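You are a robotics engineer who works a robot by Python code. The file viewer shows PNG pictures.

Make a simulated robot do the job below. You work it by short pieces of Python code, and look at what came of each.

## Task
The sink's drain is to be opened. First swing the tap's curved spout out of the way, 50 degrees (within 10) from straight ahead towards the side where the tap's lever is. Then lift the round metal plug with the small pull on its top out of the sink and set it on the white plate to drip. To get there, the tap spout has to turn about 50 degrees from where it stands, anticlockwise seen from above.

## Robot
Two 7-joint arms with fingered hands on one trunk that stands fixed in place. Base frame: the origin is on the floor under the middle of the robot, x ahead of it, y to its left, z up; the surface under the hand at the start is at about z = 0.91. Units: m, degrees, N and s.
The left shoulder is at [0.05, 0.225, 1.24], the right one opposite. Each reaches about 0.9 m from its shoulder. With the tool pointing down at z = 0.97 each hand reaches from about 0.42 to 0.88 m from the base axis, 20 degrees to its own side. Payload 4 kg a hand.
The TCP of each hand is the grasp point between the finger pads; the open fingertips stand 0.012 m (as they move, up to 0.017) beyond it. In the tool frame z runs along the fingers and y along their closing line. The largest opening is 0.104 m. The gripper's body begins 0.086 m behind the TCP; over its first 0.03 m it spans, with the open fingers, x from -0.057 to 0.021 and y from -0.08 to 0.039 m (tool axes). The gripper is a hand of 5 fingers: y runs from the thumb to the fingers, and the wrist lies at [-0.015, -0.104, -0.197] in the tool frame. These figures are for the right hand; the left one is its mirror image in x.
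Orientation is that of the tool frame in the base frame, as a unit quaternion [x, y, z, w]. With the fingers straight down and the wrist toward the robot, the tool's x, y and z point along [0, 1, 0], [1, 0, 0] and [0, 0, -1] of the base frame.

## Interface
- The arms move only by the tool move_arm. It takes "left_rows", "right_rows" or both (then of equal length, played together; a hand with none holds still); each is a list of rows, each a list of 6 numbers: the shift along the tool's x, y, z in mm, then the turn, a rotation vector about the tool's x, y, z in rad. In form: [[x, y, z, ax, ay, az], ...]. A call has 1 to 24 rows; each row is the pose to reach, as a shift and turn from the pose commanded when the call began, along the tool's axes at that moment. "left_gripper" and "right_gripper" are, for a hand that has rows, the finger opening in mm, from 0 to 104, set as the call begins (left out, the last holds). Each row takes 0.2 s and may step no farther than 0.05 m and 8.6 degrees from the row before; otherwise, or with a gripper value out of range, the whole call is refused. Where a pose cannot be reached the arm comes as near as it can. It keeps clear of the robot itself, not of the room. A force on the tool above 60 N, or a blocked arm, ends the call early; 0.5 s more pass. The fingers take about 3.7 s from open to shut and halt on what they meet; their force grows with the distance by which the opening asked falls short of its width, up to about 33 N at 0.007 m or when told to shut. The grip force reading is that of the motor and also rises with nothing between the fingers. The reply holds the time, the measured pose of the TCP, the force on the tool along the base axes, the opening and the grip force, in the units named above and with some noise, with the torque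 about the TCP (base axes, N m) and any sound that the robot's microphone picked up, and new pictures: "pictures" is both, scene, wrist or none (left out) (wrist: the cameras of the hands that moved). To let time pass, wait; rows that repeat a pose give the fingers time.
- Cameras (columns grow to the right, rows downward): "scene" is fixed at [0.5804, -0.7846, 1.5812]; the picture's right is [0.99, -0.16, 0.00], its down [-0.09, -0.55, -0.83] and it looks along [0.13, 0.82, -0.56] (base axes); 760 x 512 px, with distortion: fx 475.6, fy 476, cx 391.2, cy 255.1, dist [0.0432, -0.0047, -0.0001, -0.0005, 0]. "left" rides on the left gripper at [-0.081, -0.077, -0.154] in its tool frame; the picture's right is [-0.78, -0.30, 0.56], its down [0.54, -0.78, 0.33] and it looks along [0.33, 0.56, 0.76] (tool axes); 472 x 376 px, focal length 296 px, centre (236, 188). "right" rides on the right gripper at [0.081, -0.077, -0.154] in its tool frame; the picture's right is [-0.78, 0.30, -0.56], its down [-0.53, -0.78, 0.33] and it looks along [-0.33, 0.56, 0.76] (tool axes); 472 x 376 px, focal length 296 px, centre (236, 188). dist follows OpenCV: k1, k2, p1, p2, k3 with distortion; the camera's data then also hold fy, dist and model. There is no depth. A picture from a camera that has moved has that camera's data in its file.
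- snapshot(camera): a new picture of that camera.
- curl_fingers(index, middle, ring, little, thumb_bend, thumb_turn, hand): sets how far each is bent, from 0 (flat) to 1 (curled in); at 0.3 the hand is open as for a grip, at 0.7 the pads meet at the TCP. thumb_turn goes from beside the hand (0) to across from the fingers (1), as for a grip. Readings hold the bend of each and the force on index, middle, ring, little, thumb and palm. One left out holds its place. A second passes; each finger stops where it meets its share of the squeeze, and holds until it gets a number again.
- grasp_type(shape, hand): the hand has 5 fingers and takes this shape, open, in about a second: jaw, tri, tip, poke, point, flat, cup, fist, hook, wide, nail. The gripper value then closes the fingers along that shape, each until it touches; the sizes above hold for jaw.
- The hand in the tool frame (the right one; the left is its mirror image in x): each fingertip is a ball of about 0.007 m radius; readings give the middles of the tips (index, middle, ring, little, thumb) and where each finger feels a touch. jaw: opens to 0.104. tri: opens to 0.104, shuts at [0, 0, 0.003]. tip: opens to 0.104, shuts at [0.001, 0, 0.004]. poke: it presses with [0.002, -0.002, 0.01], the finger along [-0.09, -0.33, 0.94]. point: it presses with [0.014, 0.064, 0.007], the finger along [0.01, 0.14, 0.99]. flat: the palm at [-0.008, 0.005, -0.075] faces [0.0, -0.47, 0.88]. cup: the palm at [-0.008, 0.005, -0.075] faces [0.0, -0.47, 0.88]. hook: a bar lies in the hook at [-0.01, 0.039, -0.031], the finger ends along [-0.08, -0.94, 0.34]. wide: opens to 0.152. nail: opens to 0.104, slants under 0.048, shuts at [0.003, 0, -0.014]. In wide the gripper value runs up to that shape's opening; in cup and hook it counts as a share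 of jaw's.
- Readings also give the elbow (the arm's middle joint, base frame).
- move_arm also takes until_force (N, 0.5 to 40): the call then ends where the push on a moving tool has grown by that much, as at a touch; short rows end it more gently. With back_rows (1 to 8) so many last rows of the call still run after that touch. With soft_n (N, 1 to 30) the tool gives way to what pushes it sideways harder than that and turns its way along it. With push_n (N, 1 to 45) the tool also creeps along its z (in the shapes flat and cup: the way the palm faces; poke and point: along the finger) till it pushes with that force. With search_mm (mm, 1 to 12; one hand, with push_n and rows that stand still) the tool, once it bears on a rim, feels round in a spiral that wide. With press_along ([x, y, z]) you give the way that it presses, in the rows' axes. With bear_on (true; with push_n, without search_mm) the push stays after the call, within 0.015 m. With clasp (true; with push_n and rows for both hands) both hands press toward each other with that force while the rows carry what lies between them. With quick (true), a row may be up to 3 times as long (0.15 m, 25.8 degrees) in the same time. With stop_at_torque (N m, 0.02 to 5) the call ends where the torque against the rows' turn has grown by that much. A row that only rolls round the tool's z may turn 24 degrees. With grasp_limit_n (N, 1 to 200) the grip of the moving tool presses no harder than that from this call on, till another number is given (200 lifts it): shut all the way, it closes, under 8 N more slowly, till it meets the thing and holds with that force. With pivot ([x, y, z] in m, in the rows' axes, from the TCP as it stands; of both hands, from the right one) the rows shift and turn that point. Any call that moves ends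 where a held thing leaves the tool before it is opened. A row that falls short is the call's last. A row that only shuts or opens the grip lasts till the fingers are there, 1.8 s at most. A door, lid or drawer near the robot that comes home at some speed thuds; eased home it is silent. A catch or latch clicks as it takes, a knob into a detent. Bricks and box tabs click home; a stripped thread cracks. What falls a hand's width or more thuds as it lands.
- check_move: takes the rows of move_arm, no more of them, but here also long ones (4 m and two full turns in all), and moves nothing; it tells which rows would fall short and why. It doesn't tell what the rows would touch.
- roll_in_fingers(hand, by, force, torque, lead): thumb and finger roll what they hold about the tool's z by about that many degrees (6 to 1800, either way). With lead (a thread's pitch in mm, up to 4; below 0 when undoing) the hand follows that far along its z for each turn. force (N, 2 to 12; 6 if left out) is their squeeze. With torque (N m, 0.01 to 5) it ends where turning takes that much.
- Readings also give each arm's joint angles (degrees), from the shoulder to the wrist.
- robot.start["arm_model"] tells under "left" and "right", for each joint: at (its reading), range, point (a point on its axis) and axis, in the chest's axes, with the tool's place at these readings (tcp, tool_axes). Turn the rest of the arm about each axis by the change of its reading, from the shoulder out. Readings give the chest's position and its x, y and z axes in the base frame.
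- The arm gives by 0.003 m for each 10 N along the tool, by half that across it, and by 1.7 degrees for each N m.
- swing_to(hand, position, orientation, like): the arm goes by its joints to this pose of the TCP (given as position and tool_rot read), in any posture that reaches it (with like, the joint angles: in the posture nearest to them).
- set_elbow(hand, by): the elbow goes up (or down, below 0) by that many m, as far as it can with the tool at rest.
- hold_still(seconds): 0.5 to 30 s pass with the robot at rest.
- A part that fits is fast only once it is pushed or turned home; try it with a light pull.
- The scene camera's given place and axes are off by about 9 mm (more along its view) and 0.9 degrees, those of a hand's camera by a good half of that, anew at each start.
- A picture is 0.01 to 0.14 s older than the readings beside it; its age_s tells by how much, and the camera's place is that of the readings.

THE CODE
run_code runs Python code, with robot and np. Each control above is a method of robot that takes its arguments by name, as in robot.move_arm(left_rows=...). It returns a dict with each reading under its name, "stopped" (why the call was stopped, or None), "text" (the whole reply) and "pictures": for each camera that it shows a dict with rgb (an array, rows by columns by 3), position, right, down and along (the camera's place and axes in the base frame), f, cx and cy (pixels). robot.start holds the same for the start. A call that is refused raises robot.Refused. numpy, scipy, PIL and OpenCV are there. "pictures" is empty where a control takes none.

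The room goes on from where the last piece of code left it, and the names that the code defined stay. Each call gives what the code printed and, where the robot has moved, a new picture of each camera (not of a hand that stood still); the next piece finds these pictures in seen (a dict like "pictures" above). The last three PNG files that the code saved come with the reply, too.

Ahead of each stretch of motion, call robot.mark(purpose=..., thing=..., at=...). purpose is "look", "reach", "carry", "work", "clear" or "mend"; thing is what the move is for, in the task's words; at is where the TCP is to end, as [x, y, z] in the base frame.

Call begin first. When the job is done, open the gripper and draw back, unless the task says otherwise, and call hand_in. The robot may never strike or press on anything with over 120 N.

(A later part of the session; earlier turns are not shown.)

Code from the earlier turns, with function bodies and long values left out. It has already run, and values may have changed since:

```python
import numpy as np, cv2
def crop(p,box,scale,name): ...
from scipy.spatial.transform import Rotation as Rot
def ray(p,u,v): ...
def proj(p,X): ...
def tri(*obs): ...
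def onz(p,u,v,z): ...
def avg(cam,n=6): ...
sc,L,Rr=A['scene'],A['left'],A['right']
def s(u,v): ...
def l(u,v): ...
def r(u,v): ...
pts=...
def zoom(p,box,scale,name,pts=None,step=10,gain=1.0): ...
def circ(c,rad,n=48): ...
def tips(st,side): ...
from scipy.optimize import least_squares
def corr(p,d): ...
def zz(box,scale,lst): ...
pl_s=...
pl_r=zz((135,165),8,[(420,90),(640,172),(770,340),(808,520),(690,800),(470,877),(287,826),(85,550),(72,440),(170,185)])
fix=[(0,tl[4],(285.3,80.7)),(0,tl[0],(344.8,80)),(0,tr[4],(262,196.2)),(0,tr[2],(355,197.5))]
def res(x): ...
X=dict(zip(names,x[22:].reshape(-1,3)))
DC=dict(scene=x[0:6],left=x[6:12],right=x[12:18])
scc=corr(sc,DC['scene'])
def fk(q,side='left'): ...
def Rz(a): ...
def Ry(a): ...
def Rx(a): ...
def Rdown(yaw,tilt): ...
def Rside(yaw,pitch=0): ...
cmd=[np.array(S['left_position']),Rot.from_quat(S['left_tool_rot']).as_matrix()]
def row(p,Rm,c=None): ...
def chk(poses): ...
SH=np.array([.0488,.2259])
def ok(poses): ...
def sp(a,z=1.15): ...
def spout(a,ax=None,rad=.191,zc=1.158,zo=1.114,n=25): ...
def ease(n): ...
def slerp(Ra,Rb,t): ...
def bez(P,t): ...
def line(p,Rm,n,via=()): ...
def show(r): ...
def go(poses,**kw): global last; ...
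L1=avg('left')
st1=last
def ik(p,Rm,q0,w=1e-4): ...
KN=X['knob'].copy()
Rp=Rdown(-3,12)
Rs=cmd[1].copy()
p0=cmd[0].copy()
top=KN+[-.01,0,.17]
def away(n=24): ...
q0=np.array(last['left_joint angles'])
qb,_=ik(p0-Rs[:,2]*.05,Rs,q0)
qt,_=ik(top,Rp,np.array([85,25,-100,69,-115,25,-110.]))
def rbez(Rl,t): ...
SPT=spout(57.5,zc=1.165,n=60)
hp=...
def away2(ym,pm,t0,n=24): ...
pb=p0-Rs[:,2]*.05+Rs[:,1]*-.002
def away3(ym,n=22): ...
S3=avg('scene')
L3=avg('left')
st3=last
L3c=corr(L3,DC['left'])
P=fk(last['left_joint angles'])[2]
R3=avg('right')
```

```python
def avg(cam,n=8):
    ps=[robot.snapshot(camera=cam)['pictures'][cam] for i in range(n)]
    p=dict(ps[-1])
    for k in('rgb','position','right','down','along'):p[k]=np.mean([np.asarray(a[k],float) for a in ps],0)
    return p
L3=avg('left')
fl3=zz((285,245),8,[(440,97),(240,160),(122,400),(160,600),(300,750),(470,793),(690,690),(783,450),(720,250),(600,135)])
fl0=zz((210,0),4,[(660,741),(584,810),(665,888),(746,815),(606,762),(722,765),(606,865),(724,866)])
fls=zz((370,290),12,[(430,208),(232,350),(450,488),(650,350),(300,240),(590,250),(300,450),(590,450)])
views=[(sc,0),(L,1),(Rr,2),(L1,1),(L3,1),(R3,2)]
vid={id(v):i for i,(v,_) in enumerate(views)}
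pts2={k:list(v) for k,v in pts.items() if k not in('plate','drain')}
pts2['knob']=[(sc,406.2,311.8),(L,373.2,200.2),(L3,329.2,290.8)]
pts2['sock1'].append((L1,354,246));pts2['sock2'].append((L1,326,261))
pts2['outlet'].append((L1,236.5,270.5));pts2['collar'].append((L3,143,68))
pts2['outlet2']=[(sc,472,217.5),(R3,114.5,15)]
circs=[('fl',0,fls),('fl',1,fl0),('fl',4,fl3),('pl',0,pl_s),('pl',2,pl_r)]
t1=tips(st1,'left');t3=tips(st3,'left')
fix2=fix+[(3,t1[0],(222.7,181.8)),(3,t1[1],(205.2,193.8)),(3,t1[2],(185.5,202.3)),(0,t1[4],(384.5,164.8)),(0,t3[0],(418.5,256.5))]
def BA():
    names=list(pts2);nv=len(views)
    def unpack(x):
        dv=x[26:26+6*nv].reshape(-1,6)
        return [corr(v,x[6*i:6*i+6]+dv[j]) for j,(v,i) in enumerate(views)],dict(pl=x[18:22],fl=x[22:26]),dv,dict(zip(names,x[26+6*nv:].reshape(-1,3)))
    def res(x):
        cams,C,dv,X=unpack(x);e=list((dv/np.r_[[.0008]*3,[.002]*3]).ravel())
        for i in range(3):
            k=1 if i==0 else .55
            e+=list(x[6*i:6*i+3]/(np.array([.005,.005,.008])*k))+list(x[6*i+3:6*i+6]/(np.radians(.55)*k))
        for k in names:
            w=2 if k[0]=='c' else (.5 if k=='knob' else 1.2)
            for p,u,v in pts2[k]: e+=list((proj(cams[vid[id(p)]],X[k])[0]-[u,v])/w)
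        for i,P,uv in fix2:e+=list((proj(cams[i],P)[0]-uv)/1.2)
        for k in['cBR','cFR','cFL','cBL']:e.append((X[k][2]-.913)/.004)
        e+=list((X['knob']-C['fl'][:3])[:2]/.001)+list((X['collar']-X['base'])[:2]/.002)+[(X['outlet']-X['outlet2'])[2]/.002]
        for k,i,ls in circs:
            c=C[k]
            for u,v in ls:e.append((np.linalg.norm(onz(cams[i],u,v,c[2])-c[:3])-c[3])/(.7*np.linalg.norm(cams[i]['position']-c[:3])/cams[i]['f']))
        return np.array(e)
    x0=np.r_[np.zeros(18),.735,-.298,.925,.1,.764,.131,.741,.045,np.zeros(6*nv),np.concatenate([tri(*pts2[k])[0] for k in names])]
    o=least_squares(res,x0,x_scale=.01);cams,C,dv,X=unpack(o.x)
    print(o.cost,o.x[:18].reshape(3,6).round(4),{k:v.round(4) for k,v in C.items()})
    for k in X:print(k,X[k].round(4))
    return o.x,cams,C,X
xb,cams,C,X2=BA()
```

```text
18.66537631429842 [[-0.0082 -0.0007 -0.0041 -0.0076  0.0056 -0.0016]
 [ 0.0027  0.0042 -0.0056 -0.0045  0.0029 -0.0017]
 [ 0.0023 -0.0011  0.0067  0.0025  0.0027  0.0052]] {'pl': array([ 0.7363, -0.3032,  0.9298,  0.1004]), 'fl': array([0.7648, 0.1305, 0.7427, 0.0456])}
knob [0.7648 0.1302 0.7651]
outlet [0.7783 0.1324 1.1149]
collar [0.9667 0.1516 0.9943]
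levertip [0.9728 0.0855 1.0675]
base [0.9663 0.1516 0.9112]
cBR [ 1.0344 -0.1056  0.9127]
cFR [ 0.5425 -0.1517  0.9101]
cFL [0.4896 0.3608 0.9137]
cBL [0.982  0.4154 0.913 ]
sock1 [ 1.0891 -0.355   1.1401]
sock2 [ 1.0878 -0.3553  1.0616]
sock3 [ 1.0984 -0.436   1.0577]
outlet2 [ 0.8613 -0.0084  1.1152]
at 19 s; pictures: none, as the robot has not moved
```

```python
DC=dict(scene=xb[0:6],left=xb[6:12],right=xb[12:18]);scc=corr(sc,DC['scene'])
KN=X2['knob'].copy();Rp=Rdown(-3,13.5)
GP=KN-Rp@np.array([.002,-.0005,.002])
path=line(GP+[-.002,0,.04],Rp,10)
c=chk(path+[(GP,Rp)]);print(c['text'])
if 'every row' in c['text']:
    go(path,left_gripper=36)
    L4=avg('left');S4=avg('scene');st4=last;L4c=corr(L4,DC['left'])
    zoom(L4,(190,170,350,330),6,'a.png',np.vstack([proj(L4c,KN),proj(L4c,circ(C['fl'][:3],C['fl'][3])),proj(L4c,tips(last,'left'))]))
    P=fk(last['left_joint angles'])[2];print(P[3:])
    zoom(S4,(270,180,470,350),5,'b.png',np.vstack([proj(scc,tips(last,'left')),proj(scc,P[3:])]),step=20)
```

```text
every row is in reach
left fingertips at the last pose, as now bent (base frame): [[0.798, 0.12, 0.771], [0.799, 0.137, 0.771], [0.799, 0.153, 0.775], [0.799, 0.168, 0.789], [0.733, 0.129, 0.758]]
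stopped None
time_s: 21.8
left_position: [0.7634, 0.1269, 0.8081]
left_tool_rot: [0.72, 0.684, 0.082, 0.085]
left_ft_force: [-0.1, -0.6, -0.1]
left_torque: [0.01, 0.04, 0.02]
left_grip_width: 0.0365
left_gripper_force: 0.0
left_shape: jaw
left_bend: [0.56, 0.56, 0.56, 0.56, 0.55, 1.0]
left_finger forces: [0.0, 0.0, 0.1, 0.0, 0.1, 0.0]
left_fingertips: [[-0.0062, 0.0249, 0.0036], [0.0109, 0.0249, 0.0044], [0.0274, 0.026, 0.0007], [0.0417, 0.0276, -0.0131], [0.0001, -0.0255, 0.0033]]
left_joint angles: [78.5, 14.0, -123.6, 51.4, -145.7, 26.7, -89.0]
left_elbow: [0.3856, 0.2947, 1.1604]
left joints allow a turn about the tool's z of: [30.0, -60.0]
aim [0.7627 0.1282 0.8071] rot err [ 0.1  -0.07  0.07]
[[0.38332034 0.29437485 1.16192226]
 [0.46689689 0.25748816 1.10532596]
 [0.6152588  0.14956809 0.97613873]
 [0.65769722 0.14760237 0.94111407]]
at 22 s; pictures: scene, left, a.png, b.png
```

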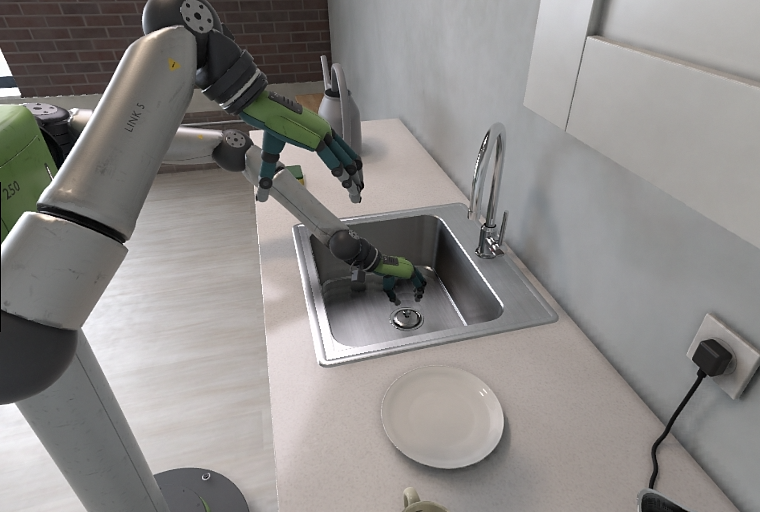

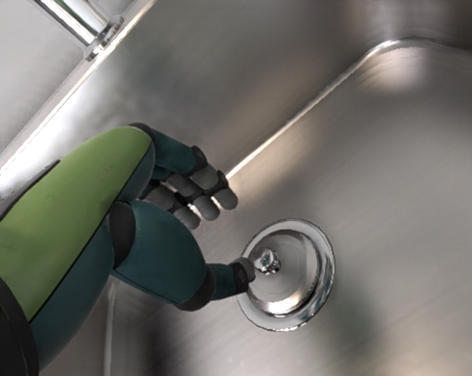

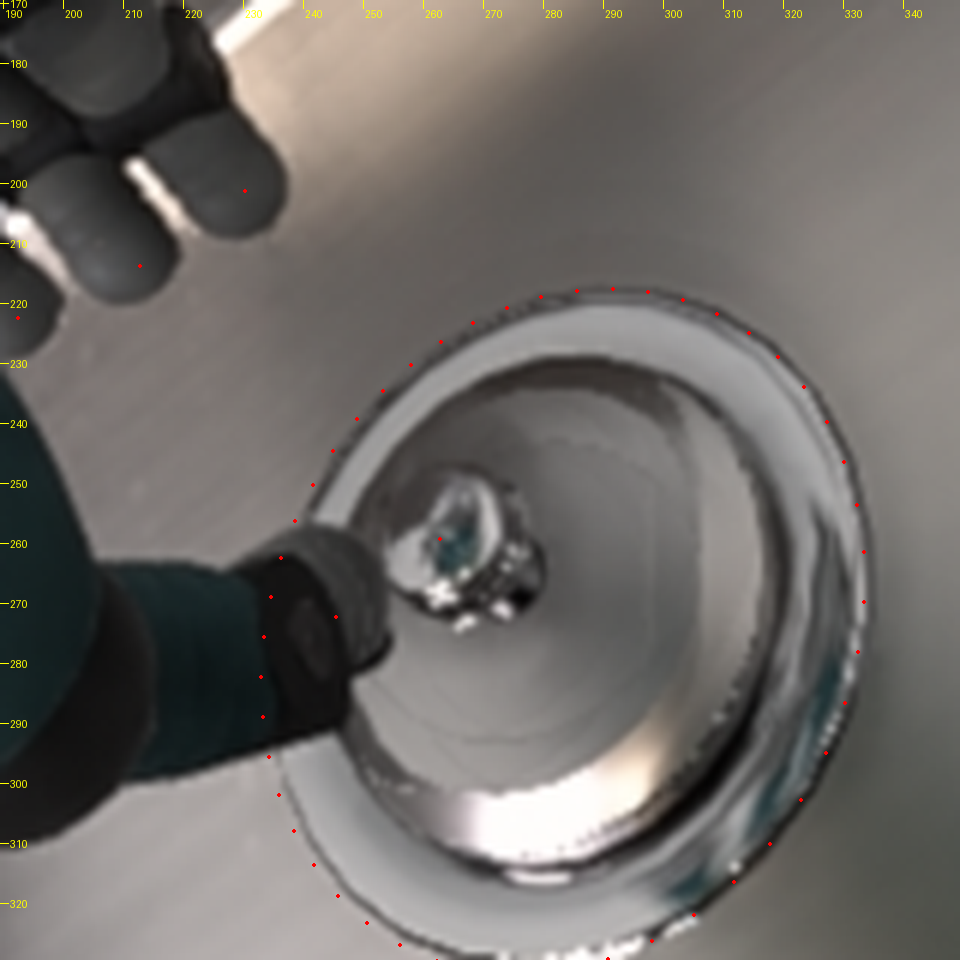

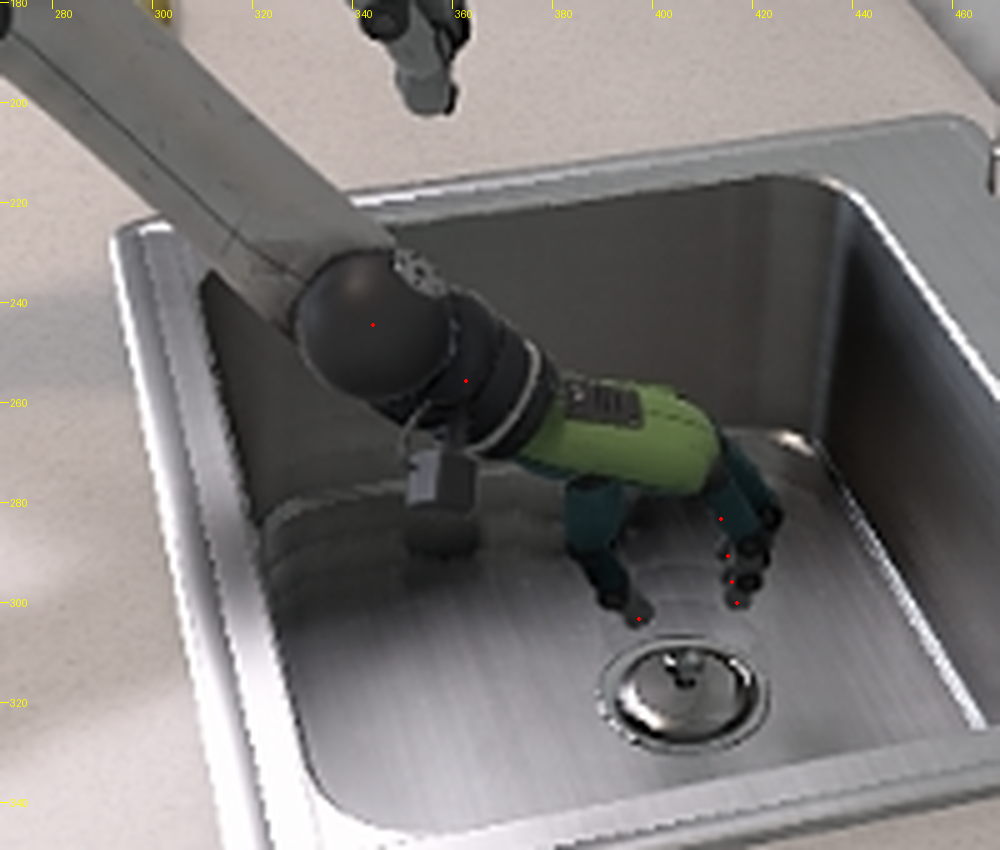

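```python
cx,cy=.7650,.1301
def plugm(c=(cx,cy),dz=0):
    return np.vstack([circ([*c,z+dz],r_,n) for z,r_,n in[(.766,.0085,20),(.759,.0085,20),(.752,.006,14),(.749,.030,40),(.744,.036,40)]])
zoom(L4,(235,220,330,322),10,'a.png',proj(L4c,plugm()),gain=1.2)
zoom(L4,(235,220,330,322),10,'b.png',gain=1.2)
zoom(sc,(385,302,428,334),22,'c.png',proj(scc,plugm()),step=5,gain=1.2)
```

```text
at 22 s; pictures: a.png, b.png, c.png
```

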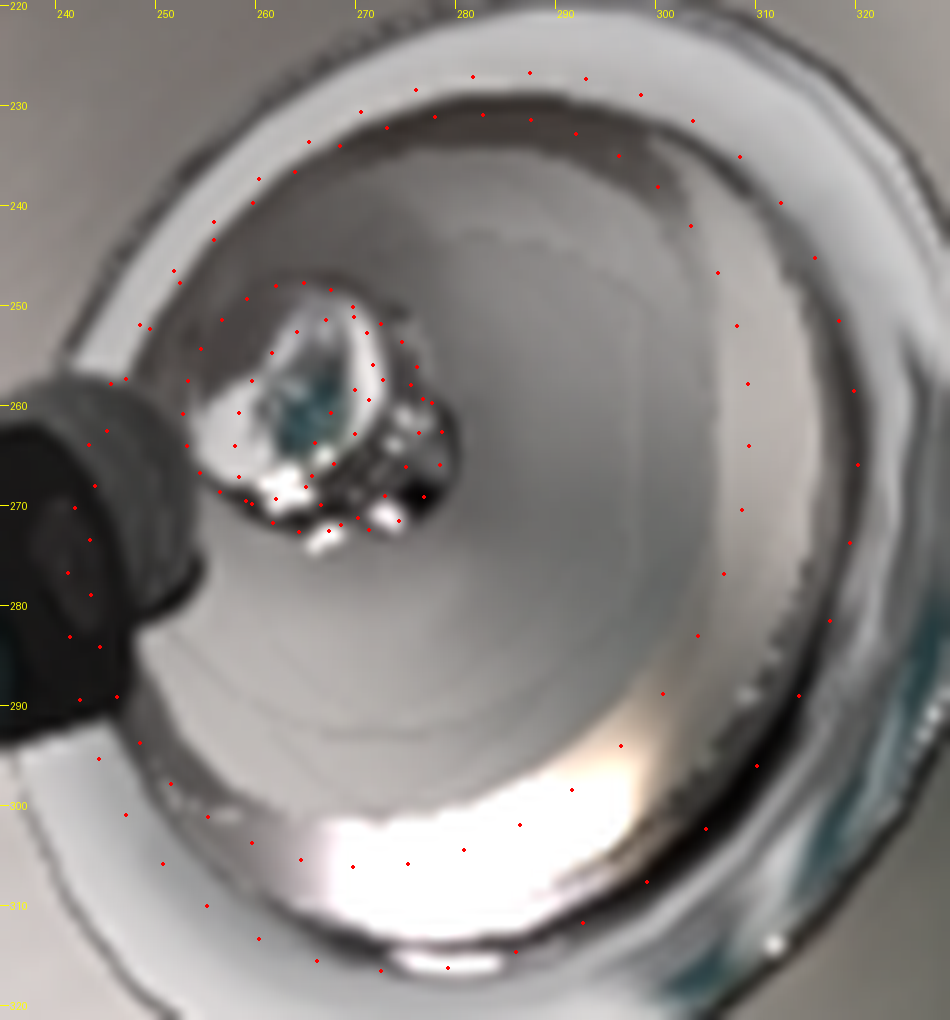

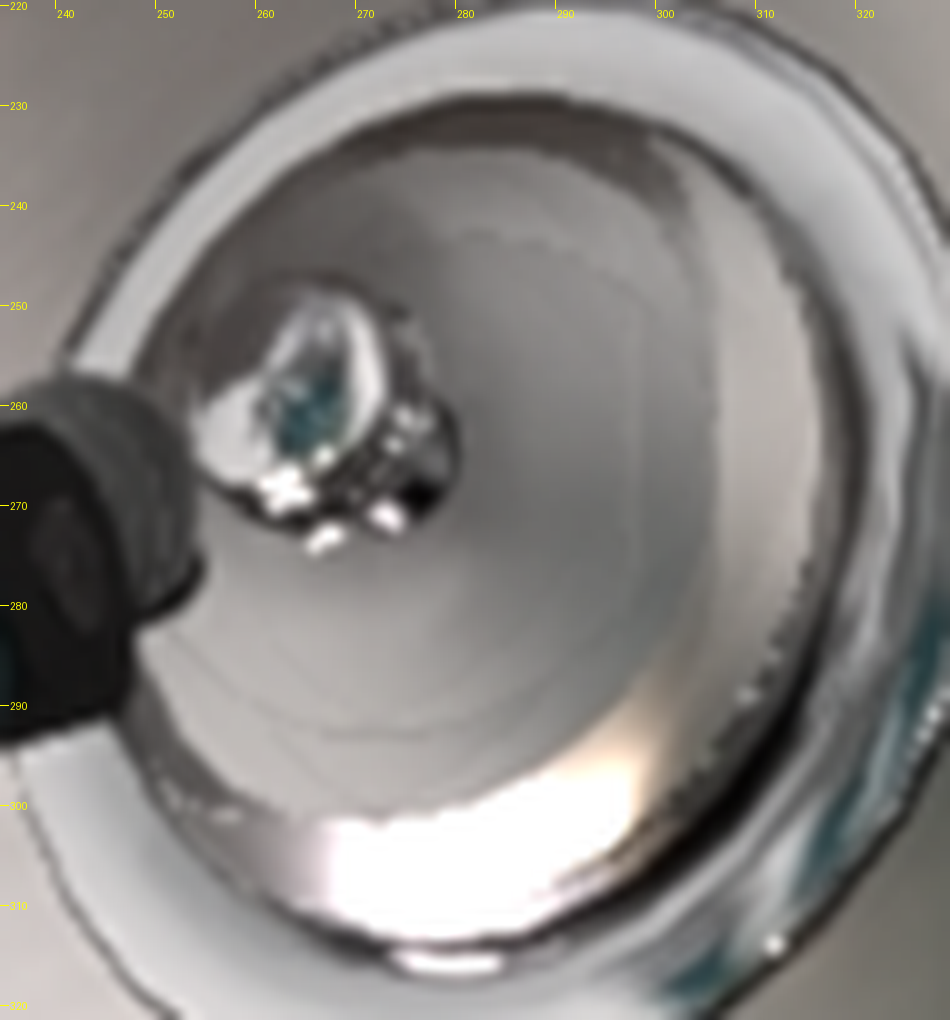

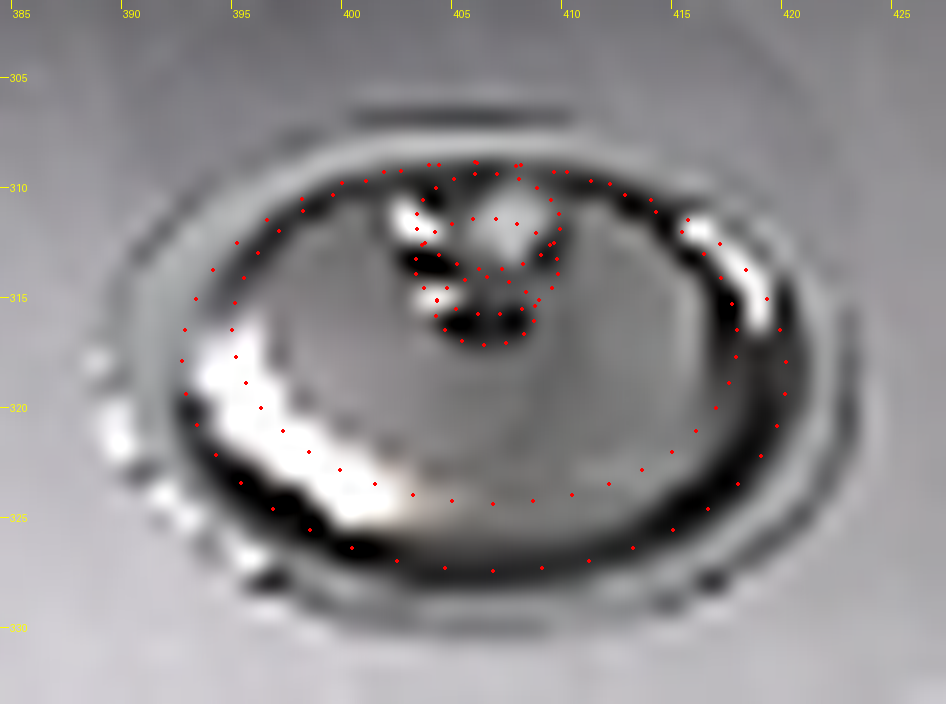

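```python
GP=np.array([.765,.1291,.7622])
r_=go(line(GP,Rp,6),left_gripper=30,until_force=4)
if not r_['stopped']:
    go([(GP,Rp)],left_gripper=0,grasp_limit_n=12)
L5=avg('left');zoom(L5,(170,160,320,310),6,'a.png',gain=1.3)
print(tips(last,'left').round(4))
```

```text
stopped stopped in row 6 (left hand): the force on the tool changed by as much as was asked; the commanded pose now lies on the row's line, as far along as the tool got
time_s: 24.4
left_position: [0.7658, 0.1279, 0.7645]
left_tool_rot: [0.72, 0.684, 0.082, 0.084]
left_ft_force: [0.9, 0.7, 0.8]
left_torque: [0.03, 0.02, -0.05]
left_grip_width: 0.0318
left_gripper_force: 0.1
left_shape: jaw
left_bend: [0.59, 0.58, 0.58, 0.58, 0.58, 1.0]
left_finger forces: [0.0, 0.1, 0.0, 0.1, 1.3, 0.1]
left_fingertips: [[-0.0061, 0.0217, 0.0041], [0.0115, 0.0215, 0.0033], [0.0264, 0.0229, 0.0002], [0.0423, 0.0252, -0.0135], [-0.0007, -0.0235, 0.003]]
left_touch: [-, -, -, -, [-0.0043, -0.0263, 0.0117]]
left_joint angles: [71.5, 10.5, -120.5, 40.9, -147.8, 22.6, -91.0]
left_elbow: [0.3772, 0.2719, 1.1197]
left joints allow a turn about the tool's z of: [40.0, -50.0]
stopped in row 6 (left hand): the force on the tool changed by as much as was asked; the commanded pose now lies on the row's line, as far along as the tool got
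aim [0.765  0.1291 0.7622] rot err [0.18 0.01 0.08]
[[0.7875 0.1207 0.7656]
 [0.788  0.1383 0.7663]
 [0.7894 0.1531 0.7697]
 [0.7893 0.169  0.7836]
 [0.7436 0.1284 0.7561]]
at 24 s; pictures: scene, left, a.png
```

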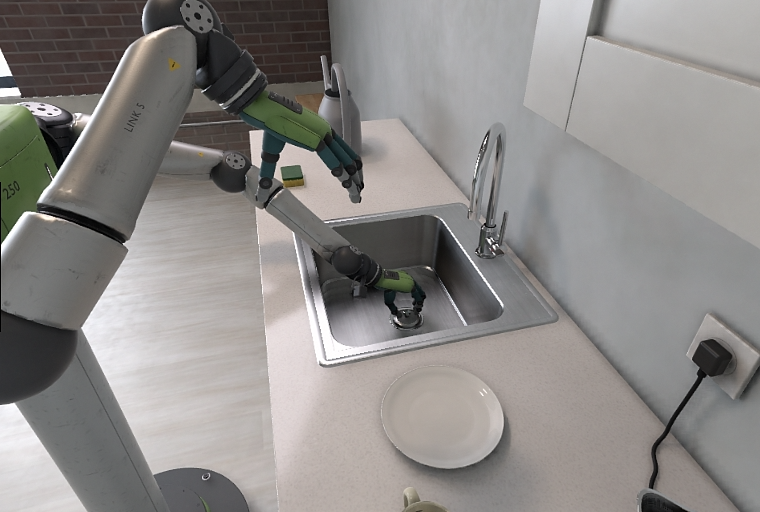

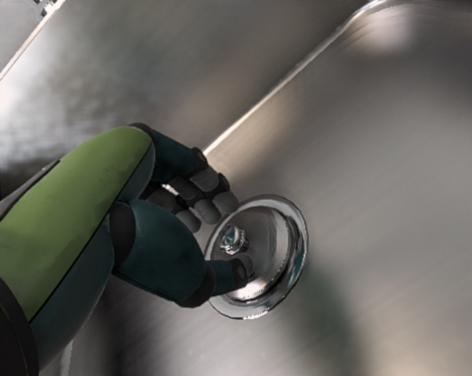

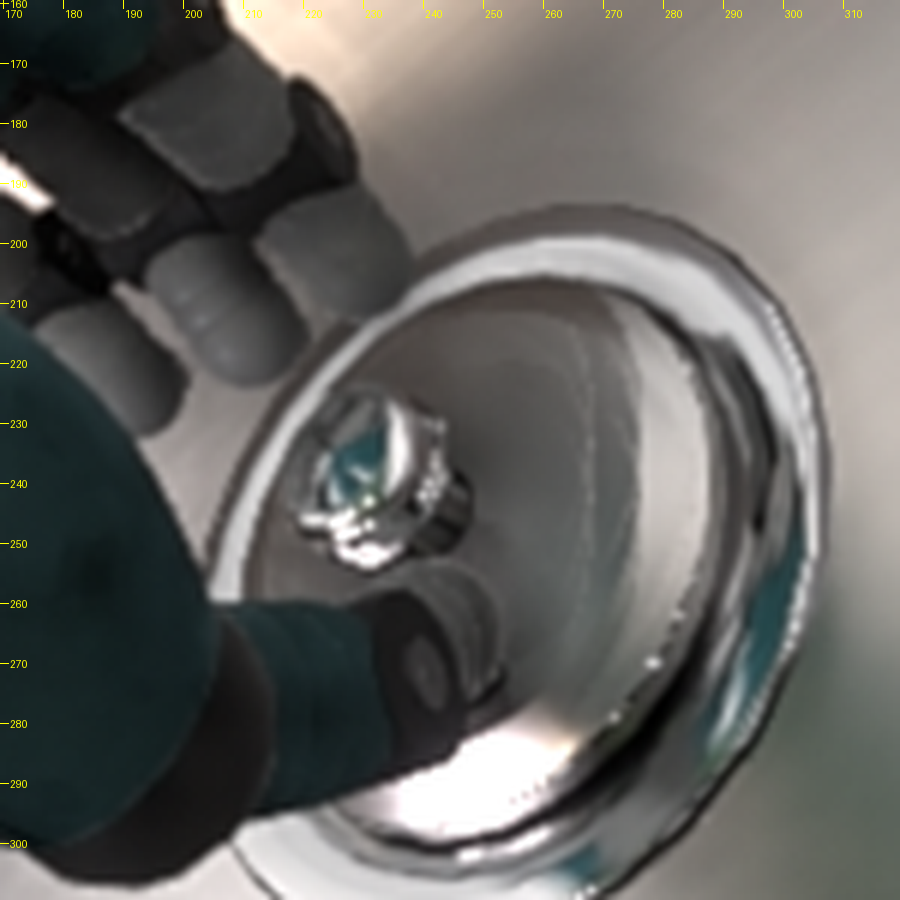

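```python
cmd[:]=[GP+[0,0,.0015],Rp]
go([(cmd[0],Rp)],left_gripper=0,grasp_limit_n=12)
L6=avg('left');zoom(L6,(170,160,320,325),6,'a.png',gain=1.3)
S6=avg('scene');zoom(S6,(370,280,440,340),12,'b.png',gain=1.3);st6=last
print(tips(last,'left').round(4))
```

```text
stopped None
time_s: 26.1
left_position: [0.7659, 0.128, 0.7643]
left_tool_rot: [0.72, 0.684, 0.082, 0.085]
left_ft_force: [0.2, 0.1, 0.5]
left_mean force: [-0.15, 0.08, 0.46]
left_torque: [0.01, 0.01, -0.03]
left_grip_width: 0.0134
left_gripper_force: 8.6
left_shape: jaw
left_bend: [0.65, 0.66, 0.7, 0.7, 0.64, 1.0]
left_finger forces: [4.8, 4.5, 0.1, 0.0, 7.6, 0.0]
left_fingertips: [[-0.0057, 0.0142, 0.0043], [0.0105, 0.0134, 0.0036], [0.0276, 0.007, 0.0014], [0.0432, 0.0086, -0.013], [-0.0009, -0.0143, 0.0031]]
left_touch: [[-0.0031, 0.01, 0.0026], [0.007, 0.0094, 0.0028], -, -, [0.0009, -0.0088, 0.0037]]
left_joint angles: [71.5, 10.5, -120.5, 40.9, -147.9, 22.6, -90.9]
left_elbow: [0.3772, 0.2719, 1.1197]
left joints allow a turn about the tool's z of: [40.0, -50.0]
aim [0.765  0.1291 0.7637] rot err [ 0.1  -0.07  0.07]
[[0.7804 0.1216 0.7634]
 [0.7803 0.1378 0.764 ]
 [0.7744 0.1552 0.7646]
 [0.7734 0.1708 0.779 ]
 [0.7527 0.1278 0.7579]]
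at 26 s; pictures: scene, left, a.png, b.png
```

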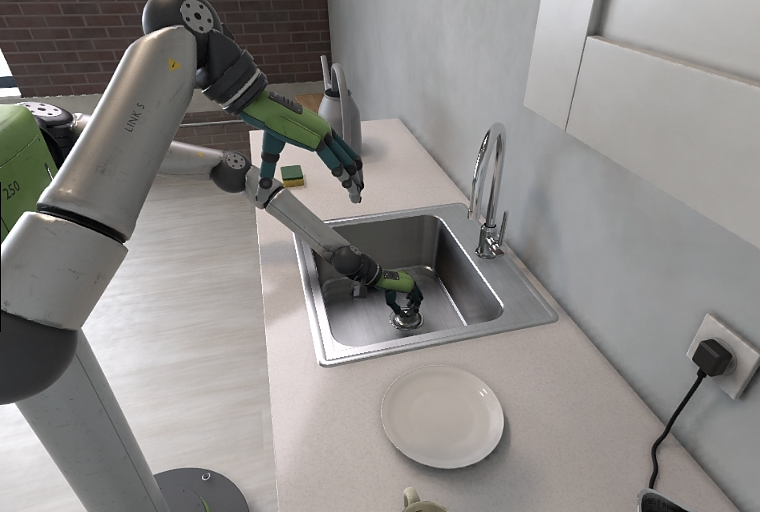

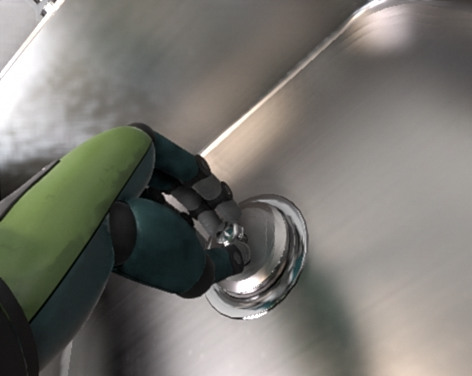

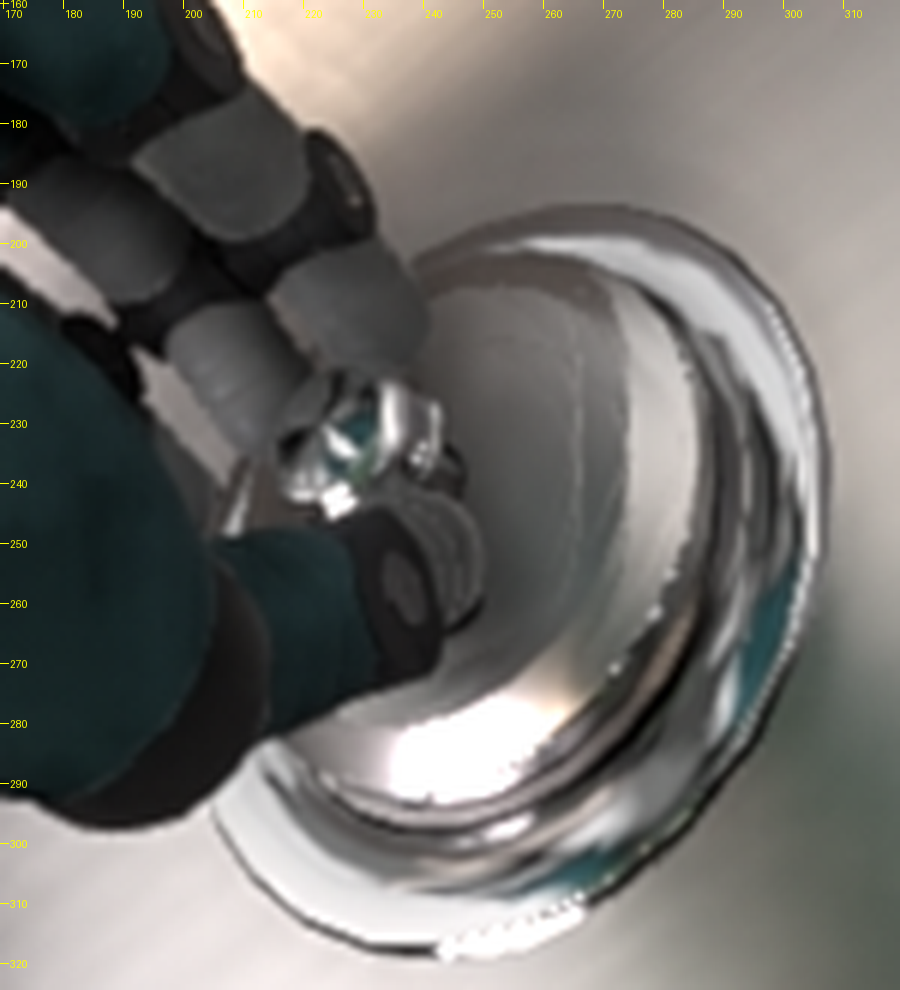

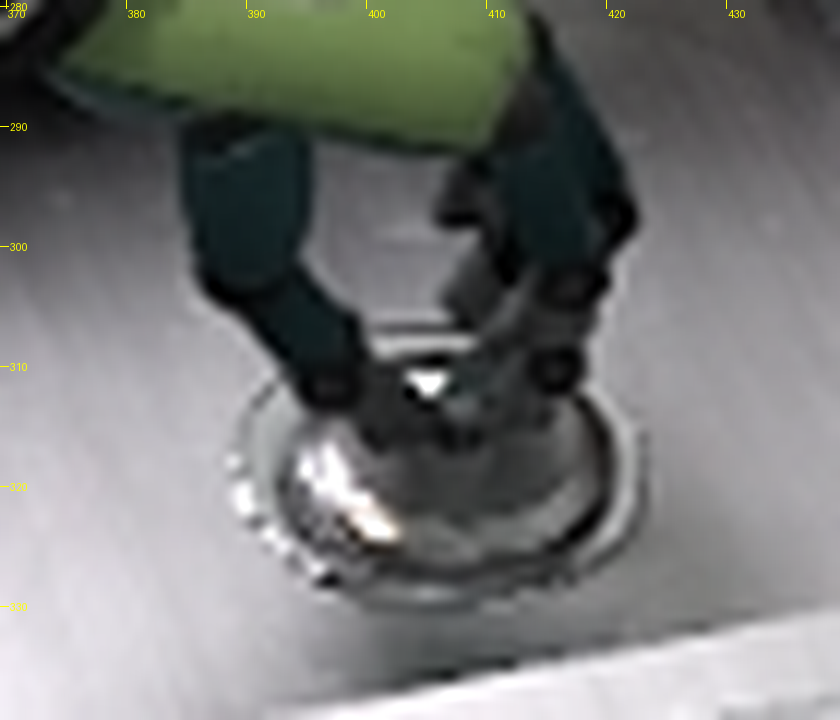

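```python
PL=C['pl'][:2].copy()
robot.mark(purpose='carry',thing='round metal plug',at=[.708,-.279,.955])
go(line(cmd[0]+[0,0,.07],Rp,10))
L7=avg('left');zoom(L7,(170,160,370,350),5,'a.png',gain=1.3)
S7=avg('scene');zoom(S7,(370,260,440,340),12,'b.png',gain=1.3);st7=last
```

```text
stopped None
time_s: 28.3
left_position: [0.7639, 0.1295, 0.8327]
left_tool_rot: [0.72, 0.684, 0.082, 0.085]
left_ft_force: [-0.3, -0.1, -0.5]
left_torque: [0.01, -0.03, 0.0]
left_grip_width: 0.0129
left_gripper_force: 8.4
left_shape: jaw
left_bend: [0.65, 0.66, 0.7, 0.7, 0.64, 1.0]
left_finger forces: [4.7, 4.5, 0.0, 0.1, 7.3, 0.1]
left_fingertips: [[-0.0065, 0.0132, 0.0041], [0.0111, 0.0127, 0.0045], [0.0276, 0.007, 0.0014], [0.0432, 0.0086, -0.013], [0.0, -0.0147, 0.0029]]
left_touch: [[-0.0031, 0.0086, 0.0025], [0.0071, 0.0093, 0.0032], -, -, [-0.0001, -0.0099, 0.0032]]
left_joint angles: [80.4, 16.5, -120.4, 55.4, -143.9, 29.3, -93.2]
left_elbow: [0.3834, 0.3074, 1.1754]
left joints allow a turn about the tool's z of: [60.0, -60.0]
aim [0.765  0.1291 0.8337] rot err [ 0.1  -0.07  0.07]
at 28 s; pictures: scene, left, a.png, b.png
```

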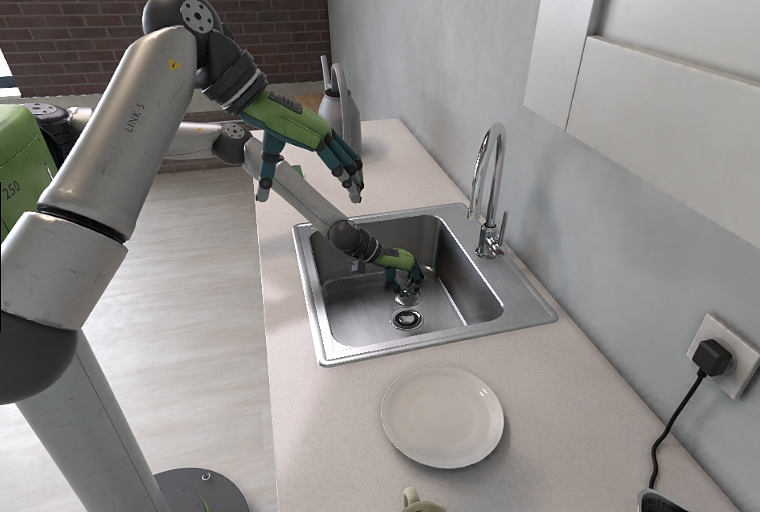

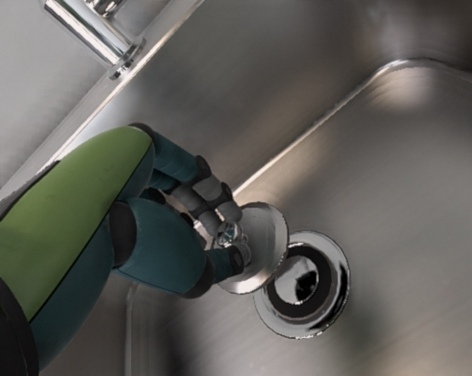

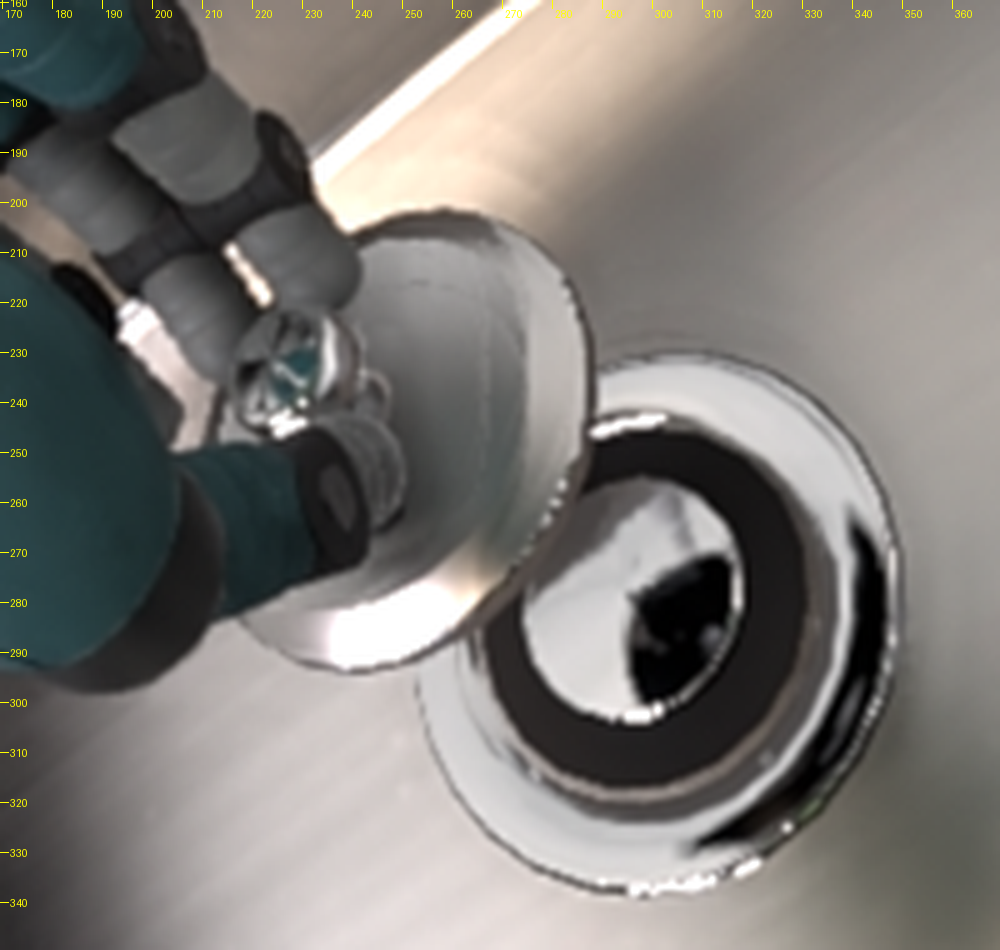

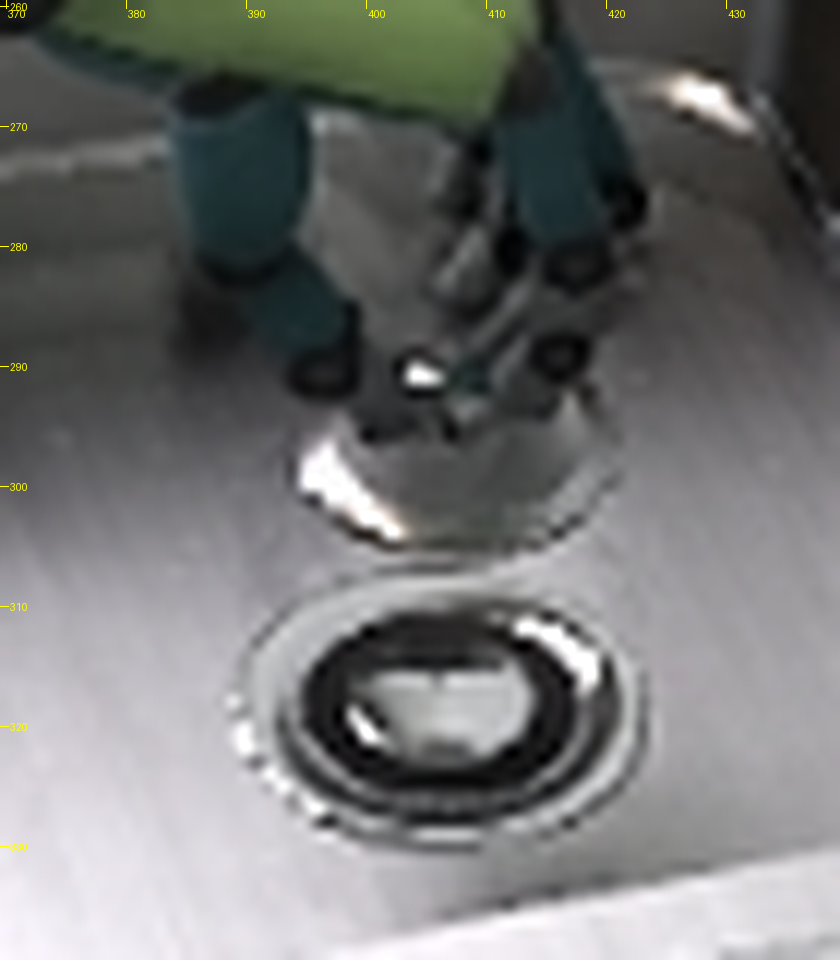

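```python
L7c=corr(L7,DC['left'])
rim=zz((170,160),5,[(350,232),(400,213),(450,208),(500,222),(550,260),(583,320),(595,400),(585,480),(545,560),(480,622),(420,658),(360,672),(300,660),(245,622),(215,440)])
def fitrim(cam,rim,c0,rad=None):
    def f(x):
        n=np.array([x[3],x[4],1.]);n/=np.linalg.norm(n);e=[]
        for u,v in rim:
            o,d=ray(cam,u,v);P=o+d*((x[:3]-o)@n)/(d@n);e.append(np.linalg.norm(P-x[:3])-(rad or x[5]))
        e.append((x[2]-c0[2]) if rad is None else x[5]-rad);return e
    return least_squares(f,np.r_[c0,0,0,.033]).x
xr=fitrim(L7c,rim,np.array(last['left_position'])+[0,0,-.017]);print(xr.round(4),np.degrees(xr[3:5]))
u=(SH-PL)/np.linalg.norm(SH-PL)
def carry(pe,Re,n=22):
    return [(bez([cmd[0],[.76,.129,1.03],[.70,-.05,1.04],pe+[-.012,.012,.05]],t),slerp(cmd[1],Re,t**1.5)) for t in ease(n)]
for tilt in (20,23,26):
  for yaw in (-36,-40,-43):
    out=[]
    for ang in (142,132):
        uu=np.array([np.cos(np.radians(ang)),np.sin(np.radians(ang))]);lo,hi=.02,.07
        for i in range(5):
            m=(lo+hi)/2;pe=np.r_[PL+uu*m,.943];Re=Rdown(yaw,tilt)
            if ok(carry(pe,Re,8)+[(pe,Re)]):hi=m
            else:lo=m
        out.append(round(hi,3))
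    print(tilt,yaw,out)
```

```text
[ 0.7652  0.1274  0.8157 -0.0852  0.0278  0.0326] [-4.88395336  1.59321466]
20 -36 [0.045, 0.045]
20 -40 [0.045, 0.045]
20 -43 [0.045, 0.045]
23 -36 [0.04, 0.039]
23 -40 [0.039, 0.039]
23 -43 [0.039, 0.039]
26 -36 [0.034, 0.034]
26 -40 [0.034, 0.034]
26 -43 [0.034, 0.034]
at 28 s; pictures: scene
```

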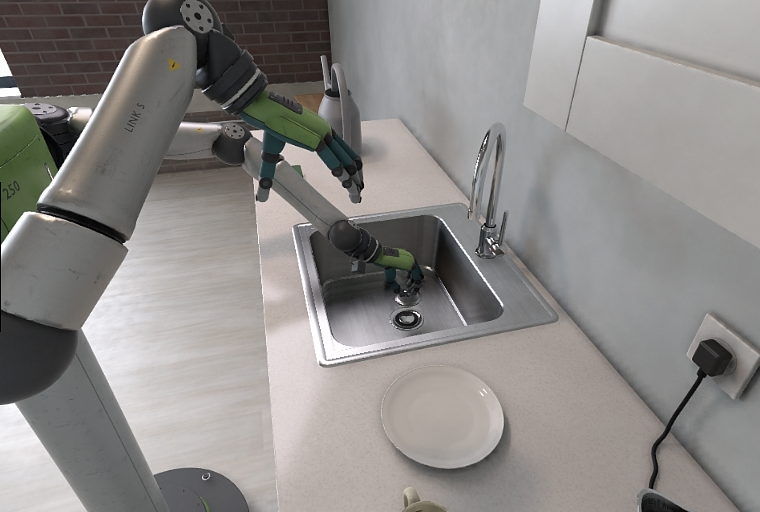

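```python
uu=np.array([np.cos(np.radians(138)),np.sin(np.radians(138))])
pe=np.r_[PL+uu*.040,.943];Re=Rdown(-39,24)
path=carry(pe,Re,22)
print(np.array([p for p,_ in path]).round(3))
c=chk(path+[(pe,Re),(pe-[0,0,.005],Re)]);print(c['text'])
cl=min(np.linalg.norm((hp@Rm.T+p)[:,None]-SPT[None],axis=2).min() for p,Rm in path);print(cl)
zmin=min(p[2] for p,_ in path if p[1]<-.05);print(zmin)
if 'every row' in c['text'] and cl>.05 and zmin>.985:
    go(path)
    L8=avg('left');zoom(L8,(140,110,420,376),4,'a.png',gain=1.1,step=20)
    S8=avg('scene');zoom(S8,(360,320,520,480),6,'b.png',gain=1.1);st8=last
    R8=avg('right');zoom(R8,(110,150,260,300),6,'c.png',gain=1.1)
```

```text
[[ 0.765  0.129  0.845]
 [ 0.764  0.128  0.86 ]
 [ 0.763  0.126  0.878]
 [ 0.761  0.122  0.897]
 [ 0.759  0.115  0.916]
 [ 0.755  0.106  0.935]
 [ 0.751  0.094  0.954]
 [ 0.747  0.078  0.97 ]
 [ 0.741  0.059  0.984]
 [ 0.736  0.037  0.996]
 [ 0.73   0.013  1.005]
 [ 0.724 -0.014  1.011]
 [ 0.718 -0.043  1.015]
 [ 0.713 -0.073  1.016]
 [ 0.708 -0.103  1.016]
 [ 0.704 -0.133  1.014]
 [ 0.701 -0.162  1.011]
 [ 0.699 -0.189  1.007]
 [ 0.697 -0.213  1.003]
 [ 0.696 -0.234  0.999]
 [ 0.695 -0.252  0.996]
 [ 0.695 -0.264  0.993]]
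every row is in reach
left fingertips at the last pose, as now bent (base frame): [[0.714, -0.29, 0.941], [0.724, -0.276, 0.94], [0.729, -0.26, 0.941], [0.736, -0.246, 0.954], [0.697, -0.269, 0.93]]
0.12314601753676
0.993
stopped None
time_s: 33.4
left_position: [0.6965, -0.2644, 0.9937]
left_tool_rot: [0.882, 0.422, 0.09, 0.189]
left_ft_force: [0.6, 0.1, -2.0]
left_torque: [0.01, 0.01, 0.01]
left_grip_width: 0.0129
left_gripper_force: 8.7
left_shape: jaw
left_bend: [0.66, 0.66, 0.7, 0.7, 0.64, 1.0]
left_finger forces: [4.4, 4.0, 0.0, 0.1, 7.4, 0.0]
left_fingertips: [[-0.0065, 0.0132, 0.0041], [0.0111, 0.0127, 0.0045], [0.0276, 0.007, 0.0014], [0.0432, 0.0086, -0.013], [0.0, -0.0147, 0.0029]]
left_touch: [[-0.0037, 0.0091, 0.0026], [0.0069, 0.0082, 0.0027], -, -, [0.0006, -0.0091, 0.004]]
left_joint angles: [81.9, -13.5, -98.5, 44.6, -132.8, 26.4, -131.1]
left_elbow: [0.384, 0.1236, 1.1869]
left joints allow a turn about the tool's z of: [0.0, -30.0]
aim [ 0.6945 -0.2644  0.993 ] rot err [-0.14 -0.1   0.13]
at 33 s; pictures: scene, left, a.png, b.png, c.png
```

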